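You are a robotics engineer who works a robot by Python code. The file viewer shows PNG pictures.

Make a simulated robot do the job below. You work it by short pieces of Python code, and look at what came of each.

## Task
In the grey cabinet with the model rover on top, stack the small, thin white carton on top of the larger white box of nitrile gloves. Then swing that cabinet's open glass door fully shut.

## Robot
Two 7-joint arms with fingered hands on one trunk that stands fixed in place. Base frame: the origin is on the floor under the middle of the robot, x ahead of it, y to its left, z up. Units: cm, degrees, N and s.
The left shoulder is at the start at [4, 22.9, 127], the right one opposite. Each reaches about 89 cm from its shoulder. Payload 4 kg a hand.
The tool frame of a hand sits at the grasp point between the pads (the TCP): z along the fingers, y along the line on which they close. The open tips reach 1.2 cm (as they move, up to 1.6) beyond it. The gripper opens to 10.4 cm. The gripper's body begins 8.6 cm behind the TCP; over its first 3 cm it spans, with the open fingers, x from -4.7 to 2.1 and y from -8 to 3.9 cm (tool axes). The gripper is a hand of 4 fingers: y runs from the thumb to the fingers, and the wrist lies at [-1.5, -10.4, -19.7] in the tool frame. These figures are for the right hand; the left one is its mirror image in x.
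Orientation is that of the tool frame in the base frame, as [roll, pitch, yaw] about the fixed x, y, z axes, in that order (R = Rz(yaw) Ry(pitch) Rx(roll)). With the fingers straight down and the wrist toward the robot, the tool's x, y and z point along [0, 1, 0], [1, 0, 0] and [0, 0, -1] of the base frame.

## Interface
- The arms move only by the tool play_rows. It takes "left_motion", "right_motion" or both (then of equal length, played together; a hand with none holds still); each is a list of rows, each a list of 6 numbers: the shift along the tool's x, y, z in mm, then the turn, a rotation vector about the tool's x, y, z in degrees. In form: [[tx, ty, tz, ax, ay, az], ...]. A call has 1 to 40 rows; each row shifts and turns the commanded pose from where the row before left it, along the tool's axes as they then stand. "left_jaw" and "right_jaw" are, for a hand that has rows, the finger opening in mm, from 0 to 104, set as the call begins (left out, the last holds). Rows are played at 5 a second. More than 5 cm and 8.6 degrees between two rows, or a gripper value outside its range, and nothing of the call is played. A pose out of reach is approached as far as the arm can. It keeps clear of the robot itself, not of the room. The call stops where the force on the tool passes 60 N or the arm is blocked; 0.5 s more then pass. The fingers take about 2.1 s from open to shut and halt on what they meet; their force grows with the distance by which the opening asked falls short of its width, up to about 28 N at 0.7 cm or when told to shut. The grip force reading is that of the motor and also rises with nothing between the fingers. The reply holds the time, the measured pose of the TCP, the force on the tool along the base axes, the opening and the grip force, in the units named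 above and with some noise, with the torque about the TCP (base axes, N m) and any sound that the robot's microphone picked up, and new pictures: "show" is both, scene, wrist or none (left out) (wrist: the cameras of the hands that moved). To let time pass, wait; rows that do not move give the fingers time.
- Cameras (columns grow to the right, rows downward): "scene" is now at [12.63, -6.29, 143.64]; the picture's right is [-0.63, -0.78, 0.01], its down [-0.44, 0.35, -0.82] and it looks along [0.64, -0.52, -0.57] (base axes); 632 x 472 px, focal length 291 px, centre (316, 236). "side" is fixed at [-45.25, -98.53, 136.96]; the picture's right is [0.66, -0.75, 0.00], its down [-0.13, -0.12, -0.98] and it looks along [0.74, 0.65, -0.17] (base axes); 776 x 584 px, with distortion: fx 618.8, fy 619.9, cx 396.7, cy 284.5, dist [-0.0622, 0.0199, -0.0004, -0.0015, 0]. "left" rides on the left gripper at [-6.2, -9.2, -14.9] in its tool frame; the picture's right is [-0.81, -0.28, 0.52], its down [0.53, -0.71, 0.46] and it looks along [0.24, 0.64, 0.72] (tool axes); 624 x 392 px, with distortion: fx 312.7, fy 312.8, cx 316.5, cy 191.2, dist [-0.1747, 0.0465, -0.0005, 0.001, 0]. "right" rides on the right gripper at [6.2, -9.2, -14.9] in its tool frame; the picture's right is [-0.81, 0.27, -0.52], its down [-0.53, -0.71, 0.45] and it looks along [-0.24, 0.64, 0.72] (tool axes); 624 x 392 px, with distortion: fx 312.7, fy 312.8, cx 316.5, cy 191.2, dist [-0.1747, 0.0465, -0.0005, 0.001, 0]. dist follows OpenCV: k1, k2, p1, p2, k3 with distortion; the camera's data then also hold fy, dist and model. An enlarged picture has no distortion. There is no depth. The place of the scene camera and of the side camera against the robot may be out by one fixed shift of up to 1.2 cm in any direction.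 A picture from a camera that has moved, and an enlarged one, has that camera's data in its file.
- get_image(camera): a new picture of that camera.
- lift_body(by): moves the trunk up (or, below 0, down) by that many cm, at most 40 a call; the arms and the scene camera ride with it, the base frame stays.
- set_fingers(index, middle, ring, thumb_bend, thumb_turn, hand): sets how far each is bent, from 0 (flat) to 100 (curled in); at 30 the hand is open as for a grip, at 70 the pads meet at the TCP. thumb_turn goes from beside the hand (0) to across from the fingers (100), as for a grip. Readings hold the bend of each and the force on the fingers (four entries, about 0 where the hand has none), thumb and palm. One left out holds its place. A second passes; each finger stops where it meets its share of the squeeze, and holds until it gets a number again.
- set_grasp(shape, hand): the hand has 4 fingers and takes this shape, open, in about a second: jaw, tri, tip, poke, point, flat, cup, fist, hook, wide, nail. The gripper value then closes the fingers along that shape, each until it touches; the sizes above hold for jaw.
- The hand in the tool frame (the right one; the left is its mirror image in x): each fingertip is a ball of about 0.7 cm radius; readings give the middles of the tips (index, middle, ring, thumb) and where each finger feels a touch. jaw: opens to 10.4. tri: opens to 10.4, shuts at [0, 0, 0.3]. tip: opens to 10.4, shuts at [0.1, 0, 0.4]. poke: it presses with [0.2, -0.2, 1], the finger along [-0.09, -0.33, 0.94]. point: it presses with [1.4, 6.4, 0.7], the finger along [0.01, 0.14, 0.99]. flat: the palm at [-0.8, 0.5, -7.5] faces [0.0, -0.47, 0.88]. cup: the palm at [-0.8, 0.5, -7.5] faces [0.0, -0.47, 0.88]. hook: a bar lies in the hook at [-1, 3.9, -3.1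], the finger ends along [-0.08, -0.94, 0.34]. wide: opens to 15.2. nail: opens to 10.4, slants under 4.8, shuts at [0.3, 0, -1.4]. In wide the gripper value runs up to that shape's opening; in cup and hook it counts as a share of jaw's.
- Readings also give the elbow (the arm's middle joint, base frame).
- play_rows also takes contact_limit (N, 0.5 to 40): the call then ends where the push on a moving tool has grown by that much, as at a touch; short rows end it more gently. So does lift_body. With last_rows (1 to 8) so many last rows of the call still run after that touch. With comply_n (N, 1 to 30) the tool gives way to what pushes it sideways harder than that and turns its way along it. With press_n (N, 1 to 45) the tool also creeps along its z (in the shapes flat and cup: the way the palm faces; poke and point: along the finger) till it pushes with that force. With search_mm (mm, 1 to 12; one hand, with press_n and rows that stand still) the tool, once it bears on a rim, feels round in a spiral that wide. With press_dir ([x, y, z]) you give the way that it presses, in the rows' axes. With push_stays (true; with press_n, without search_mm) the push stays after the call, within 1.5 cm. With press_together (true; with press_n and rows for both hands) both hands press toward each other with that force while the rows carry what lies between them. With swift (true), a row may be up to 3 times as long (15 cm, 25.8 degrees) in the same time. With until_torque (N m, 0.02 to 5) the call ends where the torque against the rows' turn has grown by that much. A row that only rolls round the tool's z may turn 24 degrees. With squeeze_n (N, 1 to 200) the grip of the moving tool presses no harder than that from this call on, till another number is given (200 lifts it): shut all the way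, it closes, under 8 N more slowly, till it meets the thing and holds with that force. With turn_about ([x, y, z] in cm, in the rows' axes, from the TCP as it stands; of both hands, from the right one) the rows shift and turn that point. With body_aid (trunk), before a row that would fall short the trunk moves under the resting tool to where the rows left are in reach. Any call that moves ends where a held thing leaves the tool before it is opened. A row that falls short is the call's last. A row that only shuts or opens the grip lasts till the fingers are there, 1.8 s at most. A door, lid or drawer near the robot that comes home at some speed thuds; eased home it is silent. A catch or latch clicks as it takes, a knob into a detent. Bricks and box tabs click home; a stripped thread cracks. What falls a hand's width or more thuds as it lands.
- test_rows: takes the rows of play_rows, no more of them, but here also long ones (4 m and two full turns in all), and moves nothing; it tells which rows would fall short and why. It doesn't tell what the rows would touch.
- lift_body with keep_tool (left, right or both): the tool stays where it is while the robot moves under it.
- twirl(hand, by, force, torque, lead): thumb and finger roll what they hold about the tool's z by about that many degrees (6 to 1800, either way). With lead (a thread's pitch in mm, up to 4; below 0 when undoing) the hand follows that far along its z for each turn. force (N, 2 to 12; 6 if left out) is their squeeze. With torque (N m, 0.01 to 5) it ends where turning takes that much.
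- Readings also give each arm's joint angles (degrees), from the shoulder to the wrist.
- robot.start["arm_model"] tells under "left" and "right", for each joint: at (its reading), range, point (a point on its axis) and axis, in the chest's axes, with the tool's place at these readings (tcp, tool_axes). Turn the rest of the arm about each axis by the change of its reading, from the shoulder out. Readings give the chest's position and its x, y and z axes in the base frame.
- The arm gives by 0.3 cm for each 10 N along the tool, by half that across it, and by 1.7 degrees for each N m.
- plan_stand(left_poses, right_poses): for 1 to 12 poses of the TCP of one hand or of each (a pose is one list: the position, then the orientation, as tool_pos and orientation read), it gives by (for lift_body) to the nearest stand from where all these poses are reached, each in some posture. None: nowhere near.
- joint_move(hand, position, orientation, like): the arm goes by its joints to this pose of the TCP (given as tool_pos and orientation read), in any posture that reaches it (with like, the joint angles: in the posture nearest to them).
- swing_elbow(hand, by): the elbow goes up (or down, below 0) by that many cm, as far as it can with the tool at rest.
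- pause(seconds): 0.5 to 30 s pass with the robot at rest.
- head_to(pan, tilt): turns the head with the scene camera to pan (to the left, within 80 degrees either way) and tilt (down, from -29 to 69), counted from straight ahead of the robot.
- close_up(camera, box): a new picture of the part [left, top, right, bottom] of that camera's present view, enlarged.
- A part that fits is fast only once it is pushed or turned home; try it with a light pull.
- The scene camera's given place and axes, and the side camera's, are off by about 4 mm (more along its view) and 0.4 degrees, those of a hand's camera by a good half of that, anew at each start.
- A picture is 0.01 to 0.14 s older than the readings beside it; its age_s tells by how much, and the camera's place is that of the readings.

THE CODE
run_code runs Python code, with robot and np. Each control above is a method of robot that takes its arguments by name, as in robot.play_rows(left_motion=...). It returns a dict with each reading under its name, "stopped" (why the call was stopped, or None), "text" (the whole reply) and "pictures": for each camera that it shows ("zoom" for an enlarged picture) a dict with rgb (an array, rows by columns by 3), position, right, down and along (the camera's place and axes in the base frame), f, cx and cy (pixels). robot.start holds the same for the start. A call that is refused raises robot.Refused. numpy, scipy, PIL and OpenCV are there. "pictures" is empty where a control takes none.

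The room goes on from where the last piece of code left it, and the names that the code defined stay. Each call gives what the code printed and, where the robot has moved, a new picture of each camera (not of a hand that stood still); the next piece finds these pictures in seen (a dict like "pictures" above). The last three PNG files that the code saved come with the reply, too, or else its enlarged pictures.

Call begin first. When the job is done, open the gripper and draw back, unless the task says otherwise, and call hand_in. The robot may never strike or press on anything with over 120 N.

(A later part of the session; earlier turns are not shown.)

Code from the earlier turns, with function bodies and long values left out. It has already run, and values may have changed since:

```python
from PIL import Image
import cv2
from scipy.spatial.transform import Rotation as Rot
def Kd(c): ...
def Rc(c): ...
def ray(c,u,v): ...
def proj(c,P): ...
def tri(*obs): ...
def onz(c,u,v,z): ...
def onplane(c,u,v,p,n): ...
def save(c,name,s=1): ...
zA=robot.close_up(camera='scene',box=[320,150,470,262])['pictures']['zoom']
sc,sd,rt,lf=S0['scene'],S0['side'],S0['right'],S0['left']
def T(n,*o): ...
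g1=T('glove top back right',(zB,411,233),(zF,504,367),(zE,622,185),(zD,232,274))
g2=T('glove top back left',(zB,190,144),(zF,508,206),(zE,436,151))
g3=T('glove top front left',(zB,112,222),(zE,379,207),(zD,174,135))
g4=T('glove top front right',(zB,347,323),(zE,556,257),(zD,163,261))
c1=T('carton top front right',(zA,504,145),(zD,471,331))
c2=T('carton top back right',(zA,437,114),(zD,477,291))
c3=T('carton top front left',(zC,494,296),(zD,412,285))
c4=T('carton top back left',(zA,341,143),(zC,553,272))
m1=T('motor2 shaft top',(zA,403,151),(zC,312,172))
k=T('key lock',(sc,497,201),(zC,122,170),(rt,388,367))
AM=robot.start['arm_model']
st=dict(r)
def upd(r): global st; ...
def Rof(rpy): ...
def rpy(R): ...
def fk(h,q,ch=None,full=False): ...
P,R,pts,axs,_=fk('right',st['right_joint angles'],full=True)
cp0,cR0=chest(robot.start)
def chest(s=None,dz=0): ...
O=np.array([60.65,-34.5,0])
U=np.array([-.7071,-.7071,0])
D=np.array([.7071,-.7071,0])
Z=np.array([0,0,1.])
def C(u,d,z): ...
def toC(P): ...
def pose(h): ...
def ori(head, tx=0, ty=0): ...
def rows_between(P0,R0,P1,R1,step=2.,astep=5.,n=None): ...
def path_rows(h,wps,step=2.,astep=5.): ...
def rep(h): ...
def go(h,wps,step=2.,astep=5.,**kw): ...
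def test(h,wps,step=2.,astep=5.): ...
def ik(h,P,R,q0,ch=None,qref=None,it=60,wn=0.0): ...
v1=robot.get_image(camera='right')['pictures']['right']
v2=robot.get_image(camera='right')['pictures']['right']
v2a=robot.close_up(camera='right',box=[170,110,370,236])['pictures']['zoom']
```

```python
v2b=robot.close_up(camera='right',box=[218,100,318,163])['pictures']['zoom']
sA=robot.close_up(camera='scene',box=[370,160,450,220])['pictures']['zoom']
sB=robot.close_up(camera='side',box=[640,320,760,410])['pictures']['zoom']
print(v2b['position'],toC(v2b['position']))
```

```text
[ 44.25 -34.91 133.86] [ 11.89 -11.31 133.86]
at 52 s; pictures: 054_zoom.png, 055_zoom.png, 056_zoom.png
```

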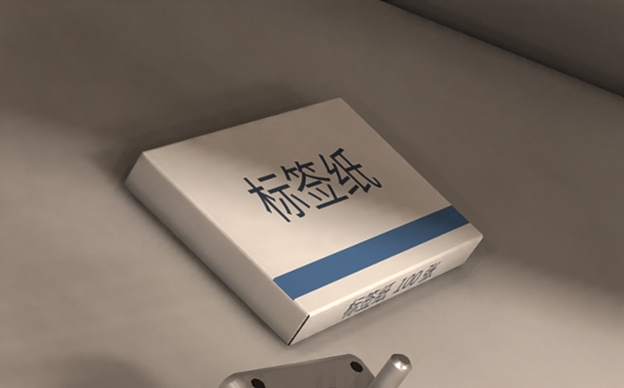

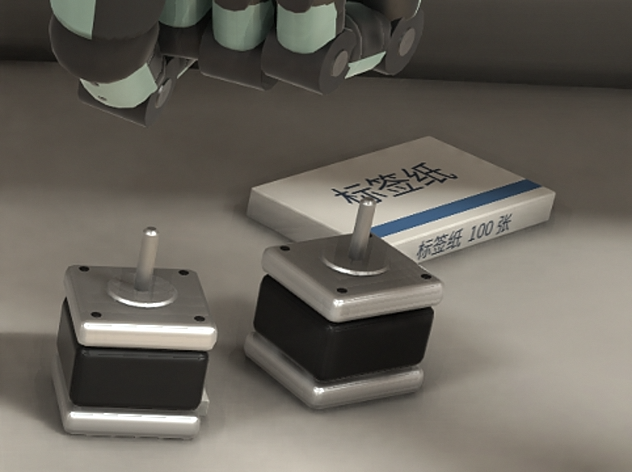

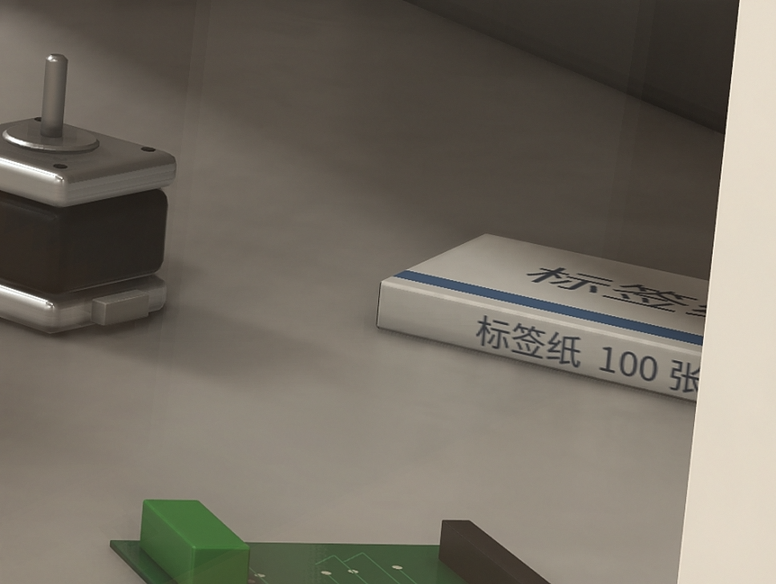

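```python
def T(n,*o):
    P,e=tri(*o);print(n,P,'cab',toC(P),e);return P
c1=T('carton top front right',(sA,556,191),(v2b,484,235))
c2=T('carton top back right',(sA,429,136),(v2b,338,97))
c3=T('carton top front left',(sB,381,280),(v2b,309,316))
c4=T('carton top back left',(sA,250,187),(sB,485,234),(v2b,143,152))
T('bottom front left',(sB,378,328),(v2b,289,346))
T('bottom front right',(sA,549,220),(v2b,463,264))
T('bottom back left',(sA,247,213),(v2b,124,183))
m2=T('motor2 shaft top',(sA,368,201),(sB,56,56),(v2a,356,154))
m1=T('motor1 shaft top',(sA,151,230),(v2a,212,176))
T('tape',(zA,122,221),(v2,133,179))
T('mid shelf left front top',(sc,285,221),(sd,525,321),(v1,4,152))
T('mid shelf left back',(sc,301,165),(v1,141,34))
T('right door bottom left corner',(sc,423,339),(v2,226,347),(v1,243,365))
for z in (108.6,109,109.4):
    pp=[onz(v2b,u,v,z) for u,v in ((484,235),(338,97),(143,152),(309,316))]
    print(z,np.array(pp)[:,:2].ravel(),[round(np.linalg.norm(pp[i]-pp[i-1]),2) for i in range(4)])
sR=robot.close_up(camera='scene',box=[440,100,600,220])['pictures']['zoom']
sS=robot.close_up(camera='side',box=[520,130,700,350])['pictures']['zoom']
```

```text
carton top front right [ 49.25 -81.43 109.68] cab [ 41.25  25.13 109.68] [0.1 0.1]
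carton top back right [ 54.9  -82.02 109.7 ] cab [ 37.66  29.54 109.7 ] [0.08 0.08]
carton top front left [ 50.77 -73.92 109.13] cab [ 34.86  20.89 109.13] [0.32 0.32]
carton top back left [ 56.89 -74.6  109.02] cab [ 31.01  25.7  109.02] [0.37 0.39 0.42]
bottom front left [ 50.75 -73.98 107.98] cab [ 34.91  20.91 107.98] [0.28 0.28]
bottom front right [ 49.24 -81.46 108.53] cab [ 41.28  25.14 108.53] [0.09 0.09]
bottom back left [ 56.04 -72.9  108.78] cab [ 30.41  23.89 108.78] [0.11 0.11]
motor2 shaft top [ 47.76 -66.87 114.05] cab [ 32.    13.77 114.05] [0.29 0.39 0.3 ]
motor1 shaft top [ 50.08 -58.99 114.41] cab [ 24.79   9.85 114.41] [0.13 0.13]
tape [ 56.16 -52.72 110.44] cab [ 16.06   9.71 110.44] [0.28 0.28]
mid shelf left front top [ 62.37 -37.39 108.16] cab [  0.83   3.26 108.16] [0.36 0.05 0.34]
mid shelf left back [ 91.05 -64.06 106.44] cab [ -0.59  42.4  106.44] [0.41 0.41]
right door bottom left corner [ 33.51 -65.69  70.42] cab [41.24  2.86 70.42] [0.73 0.45 0.63]
108.6 [ 49.48 -83.72  55.41 -84.34  56.63 -75.02  50.73 -74.19] [np.float64(9.62), np.float64(5.96), np.float64(9.4), np.float64(5.96)]
109 [ 49.4  -82.95  55.23 -83.56  56.44 -74.39  50.63 -73.57] [np.float64(9.46), np.float64(5.87), np.float64(9.25), np.float64(5.87)]
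109.4 [ 49.31 -82.18  55.05 -82.78  56.24 -73.75  50.52 -72.95] [np.float64(9.31), np.float64(5.77), np.float64(9.1), np.float64(5.77)]
at 52 s; pictures: 057_zoom.png, 058_zoom.png
```

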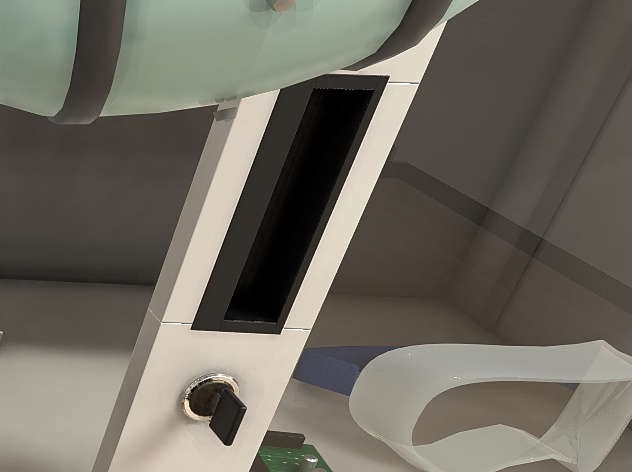

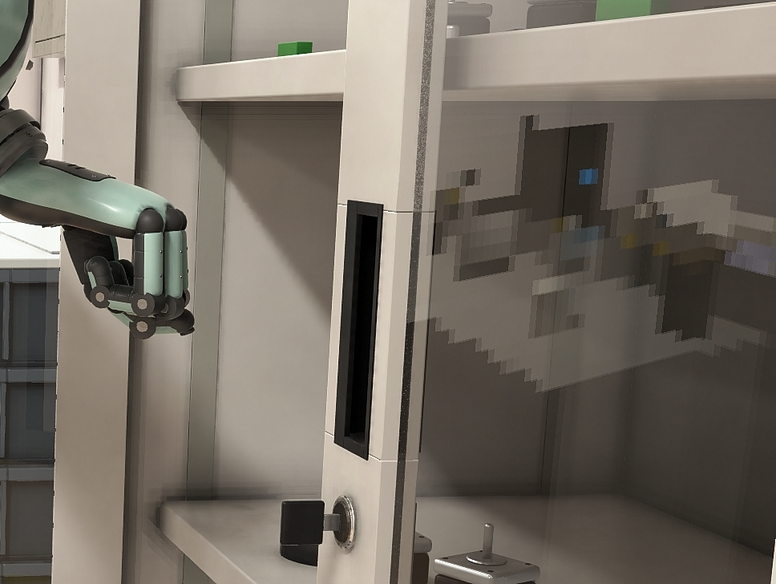

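```python
T('seam low left',(sR,160,323),(sS,323,431))
T('handle low left',(sR,191,330),(sS,333,445))
T('handle top right',(sR,390,76),(sS,384,203))
T('key tip top',(sR,247,407),(sS,280,502))
for u,v in ((178,101),(344,101),(440,99),(700,97),(178,68),(700,16)):
    print('top shelf front',toC(onplane(sS,u,v,C(0,3.3,0),D)))
def armsph(h,q,ch=None,open_=9.,hand=True):
    P,R,pts,axs,Ts=fk(h,q,ch,True);S,E,W=pts[1],pts[3],pts[5];out=[]
    sg=1 if h=='right' else -1
    a=axs[2]*np.sign(axs[2]@(E-S));f=axs[4]*np.sign(axs[4]@(W-E))
    for s,r in ((11,5.5),(15,5.5),(21,3),(26,3)): out.append(('upper',S+a*s,r))
    for s in (-2.2,2.2): out.append(('elbow',E+axs[3]*s,5.2))
    for s,r in ((3,2.4),(9,4.6),(12,5.8),(15,6.1),(18,5.2),(23,3),(26,3)): out.append(('fore',W-f*s,r))
    for s in (-1.8,1.8): out.append(('wrist',W+axs[5]*s,2.9))
    def tl(p): return P+R@(np.array(p)*[sg,1,1])
    h7=np.array([0,.6,.8]);w=np.array([-1.5,-10.44,-19.72])
    out.append(('flange',tl(w+h7*6),3.9))
    if hand:
        out.append(('cam',tl([6.6,-10,-16]),2.6));out.append(('cam',tl([3.5,-9,-16]),2.0))
        for p,r in (([-1.2,-3.5,-11.5],3.2),([-.3,-.5,-9],2.3),([-2.5,-.5,-9],2.3),([0,2.5,-6.8],1.7),([-2.7,2.5,-6.8],1.7),([0,-4,-7.5],2.0)): out.append(('palm',tl(p),r))
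        o=open_/2+.7
        for x in (.6,-1.1,-2.8):
            out.append(('tip',tl([x,o,.3]),.75));out.append(('fing',tl([x,o*.5+2.8,-2.2]),1.));out.append(('fing',tl([x,o*.2+3.7,-4.5]),1.1))
        out.append(('tip',tl([0,-o,.2]),.75));out.append(('fing',tl([0,-o*.7-1.4,-2.3]),1.1));out.append(('fing',tl([0,-o*.4-2.8,-4.7]),1.2))
    return out
def overlay(c,sph,name,s=1.5):
    im=cv2.resize(c['rgb'],None,fx=s,fy=s,interpolation=cv2.INTER_CUBIC)
    for n,p,r in sph:
        z=(p-c['position'])@np.array(c['along'])
        if z<3: continue
        a=p-c['position'];a=a/np.linalg.norm(a);e1=np.cross(a,Z);e1/=np.linalg.norm(e1);e2=np.cross(a,e1)
        th=np.linspace(0,2*np.pi,40);pp=proj(c,p+r*(np.outer(np.cos(th),e1)+np.outer(np.sin(th),e2)))*s
        if np.abs(pp).max()<5000: cv2.polylines(im,[pp.astype(np.int32)],True,(255,0,0),1)
    Image.fromarray(im).save(name)
upd(robot.set_grasp(shape='jaw',hand='right'))
r=go('right',[(C(22,-3,121),ori(-60,30))],step=1.5,astep=4,right_jaw=90)
sph=armsph('right',st['right_joint angles'])
overlay(robot.get_image(camera='scene')['pictures']['scene'],sph,'a.png')
overlay(robot.close_up(camera='side',box=[280,20,600,300])['pictures']['zoom'],sph,'b.png',1.2)
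```

```text
seam low left [ 32.98 -63.37 121.2 ] cab [ 39.98   0.85 121.2 ] [0.26 0.26]
handle low left [ 31.88 -64.46 120.84] cab [ 41.53   0.84 120.84] [0.19 0.19]
handle top right [ 28.95 -67.57 132.96] cab [ 45.8    0.96 132.96] [0.45 0.45]
key tip top [ 28.05 -63.6  118.47] cab [ 43.62  -2.48 118.47] [0.14 0.14]
top shelf front [  1.97   3.3  138.73]
top shelf front [ 34.24   3.3  138.25]
top shelf front [ 46.04   3.3  138.17]
top shelf front [ 66.33   3.3  137.91]
top shelf front [  1.65   3.3  141.09]
top shelf front [ 65.9    3.3  140.61]
right pos [42.94, -47.86, 121.03] cab [ 21.97  -3.08 121.03] ori [150.2, -0.1, 30.1] F [-0.1, 0.4, 1.1] open 9.07 q [-5.1, 122.4, 4.9, 139.4, -130.6, 95.0, -59.8] elbow [ 49.07 -24.52 145.7 ] chest z 127.11 stopped None
at 55 s; pictures: scene, right, side, a.png, b.png
```

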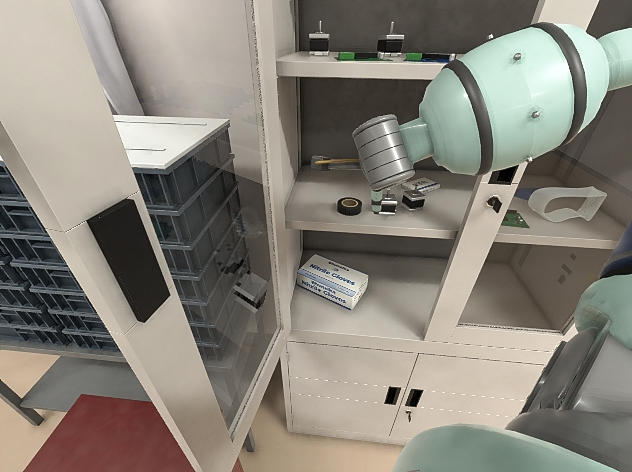

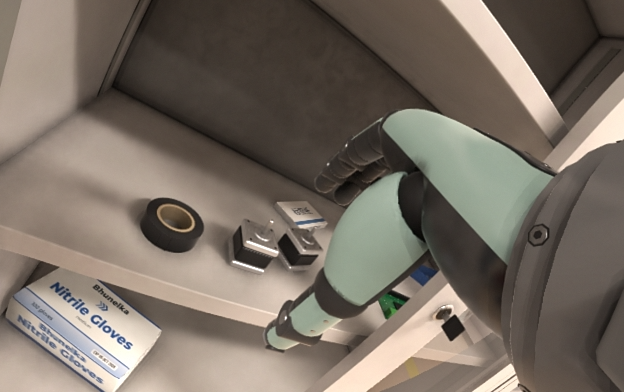

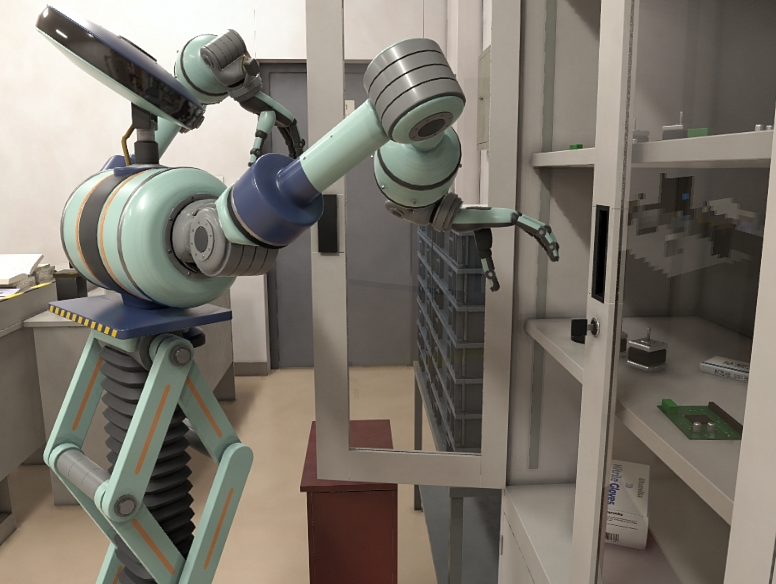

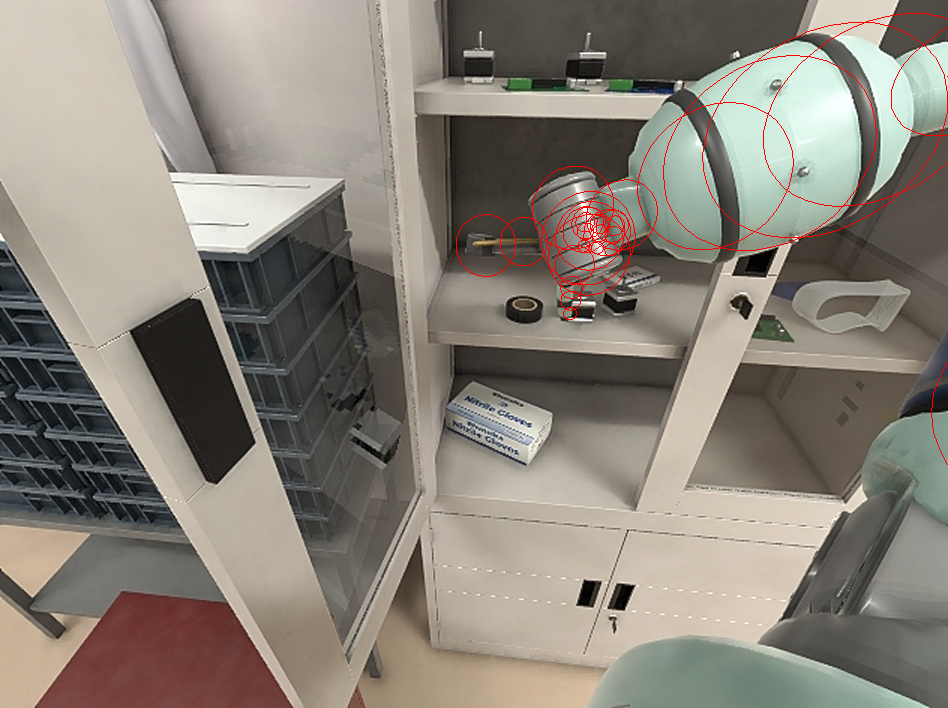

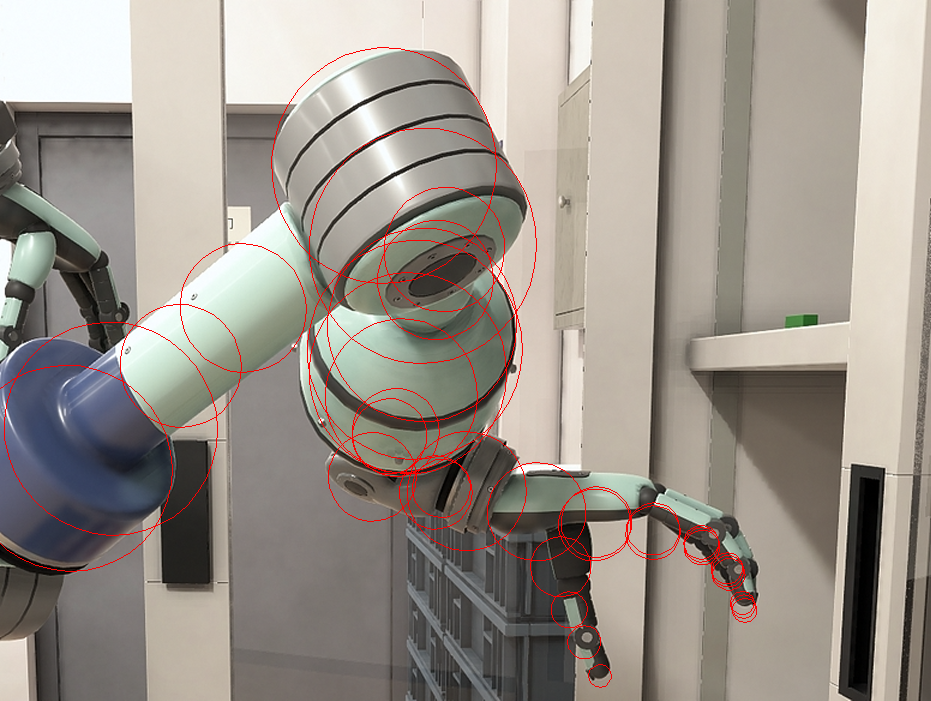

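```python
DOOR=[127.6]
def boxd(p,lo,hi):
    lo=np.array(lo,float);hi=np.array(hi,float);q=np.maximum(lo-p,p-hi)
    return np.linalg.norm(np.maximum(q,0))+min(q.max(),0)
def cyld(p,c,r,z0,z1):
    q=np.array([np.hypot(p[0]-c[0],p[1]-c[1])-r,max(z0-p[2],p[2]-z1)])
    return np.linalg.norm(np.maximum(q,0))+min(q.max(),0)
def obst(P):
    p=toC(P);o={}
    o['rdoor']=boxd(p,(40,.6,70),(130,3.2,182));o['lock']=boxd(p,(41,-2.8,115.5),(47,6.5,119.5))
    o['upshelf']=boxd(p,(0,3.3,138),(82,42,141));o['midshelf']=boxd(p,(0,3.3,105),(82,42,107.9))
    o['bottom']=boxd(p,(-2,.6,0),(130,42,70.3));o['lwall']=boxd(p,(-3,1,0),(.3,42,182));o['back']=41-p[1]
    o['m1']=min(cyld(p,(24.8,9.9),2.9,107,112.2),cyld(p,(24.8,9.9),.4,107,114.4))
    o['m2']=min(cyld(p,(32,13.8),2.9,107,112.2),cyld(p,(32,13.8),.4,107,114.4))
    o['tape']=cyld(p,(16,9.7),3.3,107,110.4)
    a=np.radians(DOOR[0]);e=np.array([np.cos(a),np.sin(a),0]);n=np.array([np.sin(a),-np.cos(a),0]);v=P-O
    o['door']=boxd(np.array([v@e,v@n,v[2]]),(0,-1,70),(41,2.6,182))
    return o
def clear(h,q,ch=None,open_=9.,skip=(),top=3):
    res={}
    for n,p,r in armsph(h,q,ch,open_):
        for k,d in obst(p).items():
            if (n,k) in skip: continue
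            res[(n,k)]=min(res.get((n,k),99),d-r)
    return [(a+'-'+b,round(float(v),1)) for (a,b),v in sorted(res.items(),key=lambda x:x[1])[:top]]
def swivel(h,q,ch=None):
    _,_,pts,_,_=fk(h,q,ch,True);S,E,W=pts[1],pts[3],pts[5];a=(W-S)/np.linalg.norm(W-S)
    dn=-Z+a*a[2];dn/=np.linalg.norm(dn);out=np.cross(a,dn)*(-1 if h=='right' else 1)
    return np.degrees(np.arctan2((E-S)@out,(E-S)@dn))
from scipy.optimize import least_squares
def iks(h,P,R,sw,q0,ch=None):
    rg=np.array(AM[h]['range'])
    def f(q):
        p,Rr=fk(h,q,ch)
        return np.r_[P-p,Rot.from_matrix(R@Rr.T).as_rotvec()*30,((swivel(h,q,ch)-sw+180)%360-180)*.05]
    s=least_squares(f,np.clip(q0,rg[:,0]+1.1,rg[:,1]-1.1),bounds=(rg[:,0]+1,rg[:,1]-1),max_nfev=40)
    return s.x,np.linalg.norm(s.fun)
q=np.array(st['right_joint angles']);print('swivel now',swivel('right',q),clear('right',q))
G=np.array([53.6,-78.5,109.1])
SK=(('tip','midshelf'),('fing','midshelf'))
for dz in (0,-8):
  for ty in (5,12):
    q0=np.array([30,70,0,40,-90,70,-60.])
    for sw in (170,135,90,45,0,-30):
        qq,e=iks('right',G,ori(-97.4,0,ty),sw,q0,chest(dz=dz));q0=qq
        print(dz,ty,sw,qq.round(0),round(e,2),clear('right',qq,chest(dz=dz),11.5,SK))
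```

```text
swivel now 120.2599227846141 [('cam-door', 9.9), ('fing-upshelf', 10.5), ('palm-upshelf', 10.7)]
0 5 170 [ 111.   55. -146.   34.  -86.   65. -100.] 2.04 [('fore-rdoor', 0.6), ('fore-upshelf', 0.7), ('fing-m2', 5.0)]
0 5 135 [ 114.   56. -146.   38.  -89.   65.  -98.] 0.33 [('fore-rdoor', -0.0), ('fore-upshelf', 0.5), ('fing-m2', 4.6)]
0 5 90 [  94.   62.  -92.   38. -124.   77. -101.] 0.0 [('fore-rdoor', -1.4), ('fore-upshelf', 3.6), ('fore-lock', 4.5)]
0 5 45 [  71.   56.  -31.   38. -163.   86. -113.] 0.11 [('fore-rdoor', 0.1), ('fore-lock', 2.7), ('fing-m2', 4.6)]
0 5 0 [  71.   56.  -31.   38. -163.   86. -114.] 2.34 [('fore-rdoor', 0.0), ('fore-lock', 2.7), ('fing-m2', 4.6)]
0 5 -30 [  71.   56.  -30.   38. -163.   85. -114.] 3.83 [('fore-rdoor', -0.0), ('fore-lock', 2.6), ('fing-m2', 4.6)]
0 12 170 [ 119.   62. -146.   47.  -96.   61.  -89.] 2.37 [('fore-rdoor', -2.3), ('fore-upshelf', 0.7), ('fing-m2', 4.7)]
0 12 135 [ 120.   63. -146.   49.  -98.   61.  -88.] 0.65 [('fore-rdoor', -2.7), ('fore-upshelf', 0.8), ('fing-m2', 4.4)]
0 12 90 [  93.   69.  -92.   50. -125.   74.  -93.] 0.0 [('fore-rdoor', -3.8), ('fore-lock', 2.9), ('fore-upshelf', 4.1)]
0 12 45 [  59.   59.  -20.   50. -163.   85. -109.] 0.0 [('fore-rdoor', -1.8), ('fore-lock', -0.1), ('fing-m2', 4.3)]
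0 12 0 [  59.   59.  -19.   49. -163.   85. -110.] 2.22 [('fore-rdoor', -1.9), ('fore-lock', -0.1), ('fing-m2', 4.3)]
0 12 -30 [  59.   58.  -18.   49. -163.   85. -110.] 3.71 [('fore-rdoor', -2.0), ('fore-lock', -0.1), ('fing-m2', 4.3)]
-8 5 170 [ 108.   47. -146.   11.  -75.   73. -118.] 1.01 [('fore-rdoor', 2.9), ('fore-upshelf', 4.2), ('wrist-upshelf', 5.3)]
-8 5 135 [ 109.   47. -146.   11.  -75.   73. -117.] 1.01 [('fore-rdoor', 2.9), ('fore-upshelf', 4.2), ('wrist-upshelf', 5.3)]
-8 5 90 [ 107.   59. -101.   33. -121.   81. -108.] 0.0 [('fore-rdoor', -0.5), ('fore-lock', 3.5), ('fing-m2', 4.6)]
-8 5 45 [  86.   55.  -41.   33. -163.   89. -118.] 0.02 [('fore-rdoor', 0.8), ('fore-lock', 2.6), ('fing-m2', 4.6)]
-8 5 0 [  86.   55.  -40.   33. -163.   89. -118.] 2.25 [('fore-rdoor', 0.7), ('fore-lock', 2.5), ('fing-m2', 4.6)]
-8 5 -30 [  86.   55.  -40.   33. -163.   89. -118.] 3.74 [('fore-rdoor', 0.6), ('fore-lock', 2.5), ('fing-m2', 4.5)]
-8 12 170 [ 126.   59. -146.   43.  -94.   68.  -97.] 2.61 [('fore-rdoor', -2.0), ('fore-upshelf', 3.2), ('fore-lock', 4.5)]
-8 12 135 [ 128.   60. -146.   45.  -96.   68.  -95.] 0.9 [('fore-rdoor', -2.5), ('fore-upshelf', 3.2), ('fore-lock', 4.3)]
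-8 12 90 [ 110.   67. -105.   46. -120.   78.  -98.] 0.0 [('fore-rdoor', -3.3), ('fore-lock', 1.5), ('fing-m2', 4.3)]
-8 12 45 [  75.   60.  -32.   46. -160.   90. -112.] 0.0 [('fore-rdoor', -1.5), ('fore-lock', -0.4), ('fing-m2', 4.3)]
-8 12 0 [  74.   59.  -27.   46. -163.   90. -114.] 2.1 [('fore-rdoor', -1.4), ('fore-lock', -0.3), ('fing-m2', 4.3)]
-8 12 -30 [  74.   59.  -27.   46. -163.   90. -114.] 3.58 [('fore-rdoor', -1.5), ('fore-lock', -0.3), ('fing-m2', 4.3)]
at 55 s; pictures: none, as the robot has not moved
```

```python
for qq in ([38.6,113.8,24.5,117,-57,99.7,-145.2],[9.0,114.4,6.0,138.9,-113.2,97.2,-73.2],[-6.0,122.2,12.6,127.9,-106.7,100.4,-60.6]): print(swivel('right',qq))
for dz in (3,0):
  for ty in (0,5,10):
    q0=np.array([70,55,-30,40,17,-85,67.])
    for sw in (60,30,0,-30):
        qq,e=iks('right',G,ori(-97.4,0,ty),sw,q0,chest(dz=dz));q0=qq
        print(dz,ty,sw,qq.round(0),round(e,2),clear('right',qq,chest(dz=dz),11.5,SK))
print('place')
PL=np.array([65,-58,78.6])
for dz in (-27,):
  for hd in (-72,-50):
   for ty in (5,):
    for q0 in (np.array([70,55,-30,40,17,-85,67.]),np.array([90,55,-90,40,-120,75,-90.])):
      for sw in (90,60,30,0):
        qq,e=iks('right',PL,ori(hd,0,ty),sw,q0,chest(dz=dz));q0=qq
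        print(dz,hd,ty,sw,qq.round(0),round(e,2),clear('right',qq,chest(dz=dz),11.5,SK))
```

```text
60.09064891572245
106.69447032550795
116.51851270061334
3 0 60 [ 79.  53. -51.  26.  27. -80.  67.] 0.0 [('fore-rdoor', 1.8), ('fore-upshelf', 4.5), ('fing-m2', 4.7)]
3 0 30 [ 73.  48. -17.  26.  -2. -82.  60.] 0.0 [('fore-rdoor', 3.0), ('fing-m2', 4.7), ('tip-m2', 4.8)]
3 0 0 [ 73.  42.  12.  26. -30. -80.  54.] 0.0 [('fing-m2', 4.7), ('fore-rdoor', 4.7), ('tip-m2', 4.8)]
3 0 -30 [ 76.  36.  39.  26. -58. -75.  49.] 0.0 [('fing-m2', 4.7), ('tip-m2', 4.8), ('wrist-upshelf', 5.5)]
3 5 60 [ 71.  59. -44.  38.  28. -82.  72.] 0.0 [('fore-rdoor', -0.6), ('fore-lock', 3.3), ('fing-m2', 4.6)]
3 5 30 [ 63.  50. -10.  38.   1. -84.  62.] 0.0 [('fore-rdoor', 1.3), ('fore-lock', 3.7), ('fing-m2', 4.6)]
3 5 0 [ 64.  41.  18.  38. -26. -82.  52.] 0.0 [('fore-rdoor', 3.9), ('fing-m2', 4.6), ('tip-m2', 4.8)]
3 5 -30 [ 70.  33.  43.  38. -53. -76.  44.] 0.0 [('fing-m2', 4.6), ('tip-m2', 4.8), ('wrist-upshelf', 5.8)]
3 10 60 [ 63.  62. -38.  47.  29. -81.  77.] 0.0 [('fore-rdoor', -2.3), ('fore-lock', 1.5), ('fing-m2', 4.4)]
3 10 30 [ 56.  51.  -4.  47.   3. -84.  65.] 0.0 [('fore-rdoor', 0.0), ('fore-lock', 1.9), ('fing-m2', 4.4)]
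3 10 0 [ 59.  40.  22.  47. -23. -82.  52.] 0.0 [('fore-rdoor', 3.1), ('fing-m2', 4.4), ('fore-lock', 4.5)]
3 10 -30 [ 66.  31.  46.  47. -49. -75.  42.] 0.0 [('fing-m2', 4.4), ('tip-m2', 4.8), ('palm-m2', 5.5)]
0 0 60 [ 83.  54. -54.  25.  27. -82.  66.] 0.0 [('fore-rdoor', 1.8), ('fing-m2', 4.7), ('tip-m2', 4.8)]
0 0 30 [ 77.  49. -20.  25.  -1. -84.  59.] 0.0 [('fore-rdoor', 3.0), ('fing-m2', 4.7), ('tip-m2', 4.8)]
0 0 0 [ 76.  42.  10.  25. -29. -82.  52.] 0.0 [('fing-m2', 4.7), ('fore-rdoor', 4.8), ('tip-m2', 4.8)]
0 0 -30 [ 80.  37.  37.  25. -58. -77.  47.] 0.0 [('fing-m2', 4.7), ('tip-m2', 4.8), ('wrist-upshelf', 5.5)]
0 5 60 [ 75.  59. -48.  38.  29. -84.  71.] 0.0 [('fore-rdoor', -0.6), ('fore-lock', 2.8), ('fing-m2', 4.6)]
0 5 30 [ 67.  51. -12.  38.   1. -87.  61.] 0.0 [('fore-rdoor', 1.3), ('fore-lock', 3.4), ('fing-m2', 4.6)]
0 5 0 [ 68.  42.  16.  38. -26. -84.  51.] 0.0 [('fore-rdoor', 3.9), ('fing-m2', 4.6), ('tip-m2', 4.8)]
0 5 -30 [ 73.  34.  41.  38. -53. -78.  43.] 0.0 [('fing-m2', 4.6), ('tip-m2', 4.8), ('fore-m1', 5.5)]
0 10 60 [ 68.  63. -41.  47.  30. -83.  75.] 0.0 [('fore-rdoor', -2.3), ('fore-lock', 0.8), ('fing-m2', 4.4)]
0 10 30 [ 60.  53.  -6.  47.   3. -87.  64.] 0.0 [('fore-rdoor', -0.0), ('fore-lock', 1.6), ('fing-m2', 4.4)]
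0 10 0 [ 62.  41.  20.  47. -23. -85.  51.] 0.0 [('fore-rdoor', 3.1), ('fore-lock', 4.4), ('fing-m2', 4.4)]
0 10 -30 [ 69.  32.  43.  47. -49. -77.  41.] 0.0 [('fing-m2', 4.4), ('tip-m2', 4.8), ('fore-m1', 5.1)]
place
-27 -72 5 90 [ 88.  57. -88.  64.  53. -78.  85.] 0.0 [('fore-midshelf', 1.0), ('cam-lwall', 1.5), ('wrist-midshelf', 2.9)]
-27 -72 5 60 [ 64.  50. -44.  64.  29. -89.  73.] 0.0 [('cam-lwall', 1.5), ('wrist-midshelf', 3.0), ('fore-midshelf', 4.3)]
-27 -72 5 30 [ 55.  37. -11.  64.   3. -94.  57.] 0.0 [('cam-lwall', 1.5), ('wrist-midshelf', 3.2), ('wrist-tape', 5.2)]
-27 -72 5 0 [ 55.  22.  15.  64. -23. -91.  41.] 0.0 [('cam-lwall', 1.5), ('wrist-midshelf', 3.4), ('wrist-tape', 5.4)]
-27 -72 5 90 [  88.   57.  -88.   64. -127.   78.  -95.] 0.0 [('fore-midshelf', 1.0), ('cam-lwall', 1.5), ('wrist-midshelf', 2.9)]
-27 -72 5 60 [  64.   50.  -44.   64. -151.   89. -107.] 0.0 [('cam-lwall', 1.5), ('wrist-midshelf', 3.0), ('fore-midshelf', 4.3)]
-27 -72 5 30 [  58.   45.  -26.   64. -163.   92. -115.] 0.78 [('cam-lwall', 1.5), ('wrist-midshelf', 3.0), ('wrist-tape', 5.0)]
-27 -72 5 0 [  58.   44.  -26.   64. -163.   92. -115.] 2.27 [('cam-lwall', 1.7), ('wrist-midshelf', 3.0), ('wrist-tape', 5.0)]
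-27 -50 5 90 [ 87.  63. -88.  68.  59. -65.  64.] 0.0 [('fore-midshelf', 1.0), ('wrist-midshelf', 3.1), ('fore-m1', 4.4)]
-27 -50 5 60 [ 59.  55. -38.  68.  38. -78.  52.] 0.0 [('wrist-midshelf', 3.2), ('fore-midshelf', 4.5), ('cam-lwall', 4.6)]
-27 -50 5 30 [ 50.  40.  -6.  68.  16. -86.  37.] 0.0 [('wrist-midshelf', 3.5), ('cam-lwall', 4.6), ('wrist-tape', 5.5)]
-27 -50 5 0 [ 52.  24.  18.  68.  -8. -87.  19.] 0.0 [('wrist-midshelf', 3.8), ('cam-lwall', 4.6), ('wrist-tape', 5.8)]
-27 -50 5 90 [  87.   63.  -88.   68. -121.   65. -116.] 0.0 [('fore-midshelf', 1.0), ('wrist-midshelf', 3.1), ('fore-m1', 4.4)]
-27 -50 5 60 [  59.   55.  -38.   68. -142.   78. -128.] 0.0 [('wrist-midshelf', 3.2), ('fore-midshelf', 4.5), ('cam-lwall', 4.6)]
-27 -50 5 30 [  51.   41.   -8.   68. -163.   86. -142.] 0.09 [('wrist-midshelf', 3.4), ('cam-lwall', 4.6), ('wrist-tape', 5.4)]
-27 -50 5 0 [  51.   41.   -7.   68. -163.   86. -143.] 1.58 [('wrist-midshelf', 3.4), ('cam-lwall', 4.8), ('wrist-tape', 5.4)]
at 55 s; pictures: none, as the robot has not moved
```

```python
def interp(wps,n=4):
    out=[]
    for (P0,R0,s0),(P1,R1,s1) in zip(wps[:-1],wps[1:]):
        rv=Rot.from_matrix(R0.T@R1).as_rotvec()
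        for t in np.arange(1,n+1)/n: out.append((P0+(P1-P0)*t,R0@Rot.from_rotvec(rv*t).as_matrix(),s0+(s1-s0)*t))
    return out
def sim(h,wps,q0,n=3,ch=None,open_=9):
    qs=[]
    for P,R,s in [wps[0]]+interp(wps,n):
        q0,e=iks(h,P,R,s,q0,ch);qs.append(q0)
        pts=fk(h,q0,ch,True)[2]
        print(toC(P).round(1),round(s),q0.round(0),round(e,2),'E',pts[3].round(0),clear(h,q0,ch,open_,SK))
    return qs
W=[(C(22,-1,122),ori(-55,50),20),(C(24,10,121),ori(-60,40),10),(C(30,22,119),ori(-75,22),-5),(C(35,25,115.5),ori(-92,10,3),-10),(G+Z*3,ori(-97.4,0,5),-10),(G,ori(-97.4,0,5),-10)]
qs=sim('right',W,np.array([0,30,0,130,0,-80,20.]))
qa=np.array(st['right_joint angles']);qb=qs[0]
for t in np.linspace(0,1,11):
    q=qa+(qb-qa)*t;P,R,pts,_,_=fk('right',q,None,True);print(round(t,1),q.round(0),toC(P),pts[3],clear('right',q))
```

```text
[ 22.  -1. 122.] 20 [ 18.  26.  12. 143. -31. -93.  24.] 0.11 E [ 17. -38.  99.] [('fing-upshelf', 9.4), ('palm-upshelf', 10.7), ('cam-door', 10.8)]
[ 22.7   2.7 121.7] 17 [ 22.  25.  15. 136. -29. -91.  22.] 0.0 E [ 19. -38.  99.] [('fing-upshelf', 8.7), ('palm-upshelf', 8.9), ('tip-m1', 9.0)]
[ 23.3   6.3 121.3] 13 [ 26.  25.  18. 128. -27. -89.  21.] 0.0 E [ 22. -38. 100.] [('tip-m1', 6.3), ('palm-upshelf', 8.3), ('fing-m1', 8.5)]
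[ 24.  10. 121.] 10 [ 31.  25.  19. 120. -27. -88.  20.] 0.0 E [ 24. -38. 102.] [('tip-m1', 4.0), ('fing-m1', 6.1), ('tip-tape', 7.7)]
[ 26.   14.  120.3] 5 [ 38.  25.  22. 109. -29. -88.  19.] 0.0 E [ 27. -38. 104.] [('tip-m1', 2.1), ('fing-m1', 4.0), ('flange-upshelf', 5.7)]
[ 28.   18.  119.7] 0 [ 46.  26.  23.  96. -32. -87.  19.] 0.0 E [ 29. -39. 108.] [('wrist-upshelf', 3.3), ('tip-m1', 3.9), ('flange-upshelf', 4.5)]
[ 30.  22. 119.] -5 [ 55.  28.  24.  80. -36. -85.  22.] 0.0 E [ 31. -40. 112.] [('wrist-upshelf', 1.2), ('flange-upshelf', 3.8), ('fore-upshelf', 4.5)]
[ 31.7  23.  117.8] -7 [ 58.  29.  25.  73. -38. -85.  26.] 0.0 E [ 32. -41. 113.] [('wrist-upshelf', 1.2), ('flange-upshelf', 4.3), ('tip-m2', 4.3)]
[ 33.3  24.  116.7] -8 [ 61.  31.  25.  65. -40. -86.  32.] 0.0 E [ 32. -42. 115.] [('wrist-upshelf', 1.3), ('tip-m2', 4.1), ('fore-upshelf', 4.3)]
[ 35.   25.  115.5] -10 [ 66.  34.  25.  55. -41. -86.  38.] 0.0 E [ 32. -43. 118.] [('wrist-upshelf', 1.4), ('fore-upshelf', 4.3), ('tip-m2', 4.6)]
[ 35.4  25.4 114.4] -10 [ 68.  36.  24.  50. -39. -86.  41.] 0.0 E [ 32. -44. 119.] [('wrist-upshelf', 1.8), ('fore-upshelf', 4.5), ('tip-m2', 4.7)]
[ 35.7  25.8 113.2] -10 [ 70.  38.  23.  44. -37. -86.  44.] 0.0 E [ 31. -45. 120.] [('wrist-upshelf', 2.3), ('fore-upshelf', 4.8), ('tip-m2', 5.1)]
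[ 36.1  26.1 112.1] -10 [ 73.  40.  22.  37. -35. -85.  47.] 0.0 E [ 31. -46. 122.] [('wrist-upshelf', 2.8), ('fore-rdoor', 4.8), ('fore-upshelf', 5.2)]
[ 36.1  26.1 111.1] -10 [ 72.  39.  23.  38. -35. -84.  48.] 0.0 E [ 31. -46. 121.] [('wrist-upshelf', 3.8), ('fore-rdoor', 4.8), ('fing-m2', 5.2)]
[ 36.1  26.1 110.1] -10 [ 70.  39.  24.  38. -35. -83.  48.] 0.0 E [ 31. -46. 121.] [('wrist-upshelf', 4.8), ('fore-rdoor', 4.8), ('fing-m2', 5.1)]
[ 36.1  26.1 109.1] -10 [ 69.  39.  24.  38. -35. -83.  48.] 0.0 E [ 31. -45. 120.] [('fore-rdoor', 4.8), ('fing-m2', 5.1), ('fore-m1', 5.5)]
0.0 [  -5.  122.    5.  139. -131.   95.  -60.] [ 21.97  -3.1  121.07] [ 10.55 -51.85 145.36] [('cam-door', 9.9), ('fing-upshelf', 10.5), ('palm-upshelf', 10.7)]
0.1 [  -3.  113.    6.  140. -121.   76.  -51.] [ 14.7   -7.87 115.44] [  9.49 -54.57 140.46] [('tip-midshelf', 8.7), ('tip-tape', 9.8), ('cam-door', 9.9)]
0.2 [  -1.  103.    6.  140. -111.   57.  -43.] [  6.86 -14.36 115.69] [  8.83 -56.39 135.12] [('tip-door', 6.3), ('fing-door', 7.8), ('palm-door', 10.6)]
0.3 [   2.   93.    7.  140. -101.   39.  -35.] [  1.09 -20.13 121.74] [  8.6  -57.27 129.54] [('tip-door', 0.1), ('fing-door', 1.9), ('palm-door', 6.1)]
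0.4 [  4.  84.   8. 141. -91.  20. -26.] [ -0.53 -23.06 131.33] [  8.83 -57.19 123.89] [('tip-door', -2.4), ('fing-door', -1.1), ('palm-door', 3.6)]
0.5 [  6.  74.   9. 141. -81.   1. -18.] [  2.53 -22.08 140.94] [  9.5  -56.14 118.37] [('tip-door', -1.0), ('fing-door', -0.2), ('palm-door', 4.0)]
0.6 [  9.  64.   9. 142. -71. -18. -10.] [  9.05 -17.52 147.05] [ 10.58 -54.16 113.16] [('fing-door', 4.3), ('tip-door', 4.3), ('palm-door', 7.2)]
0.7 [ 11.  55.  10. 142. -61. -36.  -1.] [ 16.5  -10.92 147.5 ] [ 12.01 -51.3  108.43] [('fing-door', 10.6), ('tip-door', 11.4), ('palm-door', 11.9)]
0.8 [ 13.  45.  11. 142. -51. -55.   7.] [ 22.15  -4.57 142.13] [ 13.71 -47.65 104.33] [('tip-upshelf', 6.7), ('fing-upshelf', 8.5), ('palm-upshelf', 12.1)]
0.9 [ 15.  35.  11. 143. -41. -74.  16.] [ 24.09  -0.71 132.68] [ 15.57 -43.3  101.  ] [('tip-upshelf', 1.5), ('fing-upshelf', 3.4), ('palm-upshelf', 8.0)]
1.0 [ 18.  26.  12. 143. -31. -93.  24.] [ 21.96  -0.91 122.  ] [ 17.48 -38.37  98.53] [('fing-upshelf', 9.4), ('palm-upshelf', 10.7), ('cam-door', 10.8)]
at 55 s; pictures: none, as the robot has not moved
```

```python
def bodyd(p,cz):
    return min(np.linalg.norm(p-np.array([4,0,cz+24]))-17, boxd(p,(-8,-12,cz-10),(10,12,cz+10))-3, boxd(p,(-14,-16,0),(16,16,cz-10)))
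def minclear(h,q,ch=None,open_=9):
    m=99;cz=(ch or chest())[0][2]
    for n,p,r in armsph(h,q,ch,open_):
        if n=='upper': continue
        if n=='fing': continue
        m=min(m,min(obst(p).values())-r,bodyd(p,cz)-r+2)
    return m
qb,e=iks('right',C(24,-1,122),ori(-55,45),25,qs[0]);print(qb,e)
rng=np.random.default_rng(0)
def pc(path,n=5,cut=-99):
    m=99
    for a,b in zip(path[:-1],path[1:]):
        for t in np.arange(1,n+1)/n:
            m=min(m,minclear('right',a+(b-a)*t))
            if m<cut: return m
    return m
import time;t0=time.time()
best=(-99,None)
rg=np.array(AM['right']['range'])
mid=(qa+qb)/2+np.array([0,0,20,-5,0,0,0])
while time.time()-t0<40:
    c=best[1] if best[1] is not None else mid
    v=np.clip(c+rng.normal(size=7)*np.array([10,10,12,6,20,12,20]),rg[:,0]+5,rg[:,1]-5)
    pen=0.01*np.linalg.norm(v-mid)
    s=pc([qa,v,qb],5,best[0]+pen)-pen
    if s>best[0]:best=(s,v)
print(best)
path=[qa,best[1],qb]
for a,b in zip(path[:-1],path[1:]):
  for t in np.arange(1,7)/6:
    q=a+(b-a)*t;P,R,pts,_,_=fk('right',q,None,True);print(q.round(0),toC(P),pts[3],clear('right',q),round(minclear('right',q),1))
```

```text
[  18.29   32.9    15.07  143.    -22.16 -100.88   26.58] 0.3864724170922223
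(np.float64(7.512971681585211), array([ 88.61, 142.  ,  -9.59, 139.  , -41.45,  89.44, -70.76]))
[  11.  126.    2.  139. -116.   94.  -62.] [ 24.11  -5.62 126.42] [  5.2  -50.82 147.51] [('fing-upshelf', 7.5), ('palm-upshelf', 9.0), ('tip-upshelf', 9.7)] 9.0
[  26.  129.    0.  139. -101.   93.  -63.] [ 26.36  -9.42 130.69] [ -0.91 -49.7  147.96] [('fing-upshelf', 8.5), ('tip-upshelf', 9.2), ('tip-rdoor', 10.3)] 9.2
[ 42. 132.  -2. 139. -86.  92. -65.] [ 28.31 -14.21 133.79] [ -7.2  -48.51 146.48] [('fing-upshelf', 12.5), ('tip-upshelf', 12.6), ('tip-rdoor', 12.8)] 12.6
[ 57. 135.  -5. 139. -71.  91. -67.] [ 29.67 -19.71 135.91] [-13.06 -47.25 143.04] [('fing-rdoor', 16.5), ('tip-rdoor', 16.8), ('tip-upshelf', 17.7)] 15.4
[ 73. 139.  -7. 139. -56.  90. -69.] [ 30.38 -25.72 137.36] [-17.88 -45.92 137.8 ] [('fing-rdoor', 21.6), ('tip-rdoor', 22.1), ('fing-upshelf', 23.5)] 14.4
[ 89. 142. -10. 139. -41.  89. -71.] [ 30.67 -32.12 138.44] [-21.08 -44.52 131.1 ] [('fing-rdoor', 27.5), ('tip-rdoor', 28.2), ('palm-rdoor', 29.5)] 15.0
[ 77. 124.  -5. 140. -38.  58. -55.] [ 16.97 -34.1  146.3 ] [-12.03 -51.69 134.57] [('tip-door', 17.5), ('fing-door', 19.4), ('palm-door', 23.9)] 10.3
[ 65. 106.  -1. 140. -35.  26. -38.] [ 11.7  -37.7  155.92] [ -1.37 -56.1  133.82] [('tip-door', 10.4), ('fing-door', 11.6), ('palm-door', 16.1)] 9.9
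[ 53.  87.   3. 141. -32.  -6. -22.] [ 14.37 -32.8  164.16] [  8.57 -57.33 128.67] [('tip-door', 11.7), ('fing-door', 11.7), ('elbow-lock', 13.8)] 11.7
[ 42.  69.   7. 142. -29. -37.  -6.] [ 19.46 -18.06 162.89] [ 15.68 -55.25 120.12] [('elbow-lock', 8.6), ('fore-lock', 11.5), ('elbow-rdoor', 12.0)] 8.6
[ 30.  51.  11. 142. -25. -69.  10.] [ 22.77  -3.24 147.12] [ 18.59 -50.07 110.07] [('tip-upshelf', 5.7), ('fing-upshelf', 7.7), ('elbow-lock', 11.2)] 5.7
[  18.   33.   15.  143.  -22. -101.   27.] [ 23.88  -0.66 122.02] [ 17.01 -42.28 100.81] [('fing-upshelf', 9.0), ('palm-upshelf', 10.0), ('tip-upshelf', 11.8)] 10.0
at 55 s; pictures: none, as the robot has not moved
```

```python
qb,e=iks('right',C(23,1,122),ori(-55,48),20,qs[0]);print(qb,e)
def plen(path): return sum(np.linalg.norm((b-a)*np.array([1,1,1,1,.5,.7,.4])) for a,b in zip(path[:-1],path[1:]))
v=np.array([qa+(qb-qa)*.33+[12,0,15,-3,0,0,0],qa+(qb-qa)*.7+[5,0,15,-3,0,0,0]])
def score(v,cut=-99):
    path=[qa,*v,qb];pen=0.05*plen(path)
    return min(8,pc(path,5,cut+pen))-pen
best=(score(v),v);t0=time.time()
while time.time()-t0<40:
    v=np.clip(best[1]+rng.normal(size=(2,7))*np.array([4,4,5,3,8,5,8])*(rng.random((2,7))<.4),rg[:,0]+5,rg[:,1]-5)
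    if -0.05*plen([qa,*v,qb])+8<best[0]: continue
    s=score(v,best[0])
    if s>best[0]:best=(s,v)
print(best)
path=[qa,*best[1],qb]
for a,b in zip(path[:-1],path[1:]):
  for t in np.arange(1,6)/5:
    q=a+(b-a)*t;P,R,pts,_,_=fk('right',q,None,True);print(q.round(0),toC(P),pts[3],clear('right',q,top=2),round(minclear('right',q),1))
```

```text
[ 18.69  27.56  15.49 140.14 -26.38 -92.49  24.01] 1.1055069395790441e-10
(np.float64(-6.896710323417007), array([[  17.42,   93.33,   27.55,  139.  , -101.53,   41.69,  -25.27],
       [  13.34,   58.7 ,   24.74,  138.83,  -75.1 ,  -39.47,   14.  ]]))
[  -1.  117.    9.  139. -125.   84.  -53.] [ 15.99  -5.11 121.92] [  9.   -53.49 142.88] [('cam-door', 9.5), ('fing-upshelf', 10.8)] 9.5
[   4.  111.   14.  139. -119.   74.  -46.] [ 10.25  -8.1  125.27] [  7.87 -54.86 140.14] [('tip-door', 8.6), ('fing-door', 9.8)] 8.6
[   8.  105.   18.  139. -113.   63.  -39.] [  5.78 -11.97 130.97] [  7.18 -55.94 137.21] [('tip-door', 5.1), ('fing-door', 6.9)] 5.1
[  13.   99.   23.  139. -107.   52.  -32.] [  3.51 -16.55 138.43] [  6.96 -56.73 134.18] [('tip-door', 2.5), ('fing-door', 4.6)] 2.5
[  17.   93.   28.  139. -102.   42.  -25.] [  4.1  -21.55 146.76] [  7.24 -57.21 131.13] [('tip-door', 2.6), ('fing-door', 4.5)] 2.6
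[ 17.  86.  27. 139. -96.  25. -17.] [  5.16 -24.51 150.72] [  8.45 -57.37 127.08] [('tip-door', 2.4), ('fing-door', 3.7)] 2.4
[ 16.  79.  26. 139. -91.   9. -10.] [  8.79 -25.4  154.96] [  9.54 -57.02 123.01] [('tip-door', 5.2), ('fing-door', 5.8)] 5.2
[ 15.  73.  26. 139. -86.  -7.  -2.] [ 14.41 -23.84 158.13] [ 10.51 -56.17 118.98] [('fing-door', 10.1), ('tip-door', 10.4)] 10.4
[ 14.  66.  25. 139. -80. -23.   6.] [ 21.12 -20.04 159.  ] [ 11.32 -54.82 115.06] [('fore-lock', 11.7), ('elbow-lock', 12.3)] 11.7
[ 13.  59.  25. 139. -75. -39.  14.] [ 27.85 -14.77 156.75] [ 11.98 -53.   111.29] [('fore-lock', 11.1), ('cam-upshelf', 11.8)] 11.1
[ 14.  52.  23. 139. -65. -50.  16.] [ 30.91  -9.25 152.39] [ 13.08 -50.95 108.28] [('tip-rdoor', 9.8), ('fore-lock', 11.4)] 9.8
[ 15.  46.  21. 139. -56. -61.  18.] [ 32.04  -4.09 146.06] [ 14.22 -48.54 105.54] [('tip-upshelf', 6.1), ('tip-rdoor', 6.7)] 6.1
[ 17.  40.  19. 140. -46. -71.  20.] [ 30.97  -0.2  138.32] [ 15.39 -45.82 103.11] [('tip-upshelf', 2.4), ('fing-upshelf', 4.1)] 2.4
[ 18.  34.  17. 140. -36. -82.  22.] [ 27.79   1.66 129.99] [ 16.56 -42.82 101.02] [('fing-upshelf', 1.5), ('tip-upshelf', 2.4)] 2.4
[ 19.  28.  15. 140. -26. -92.  24.] [ 23.   1. 122.] [ 17.7  -39.56  99.3 ] [('fing-upshelf', 8.7), ('palm-upshelf', 9.4)] 9.4
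at 55 s; pictures: none, as the robot has not moved
```

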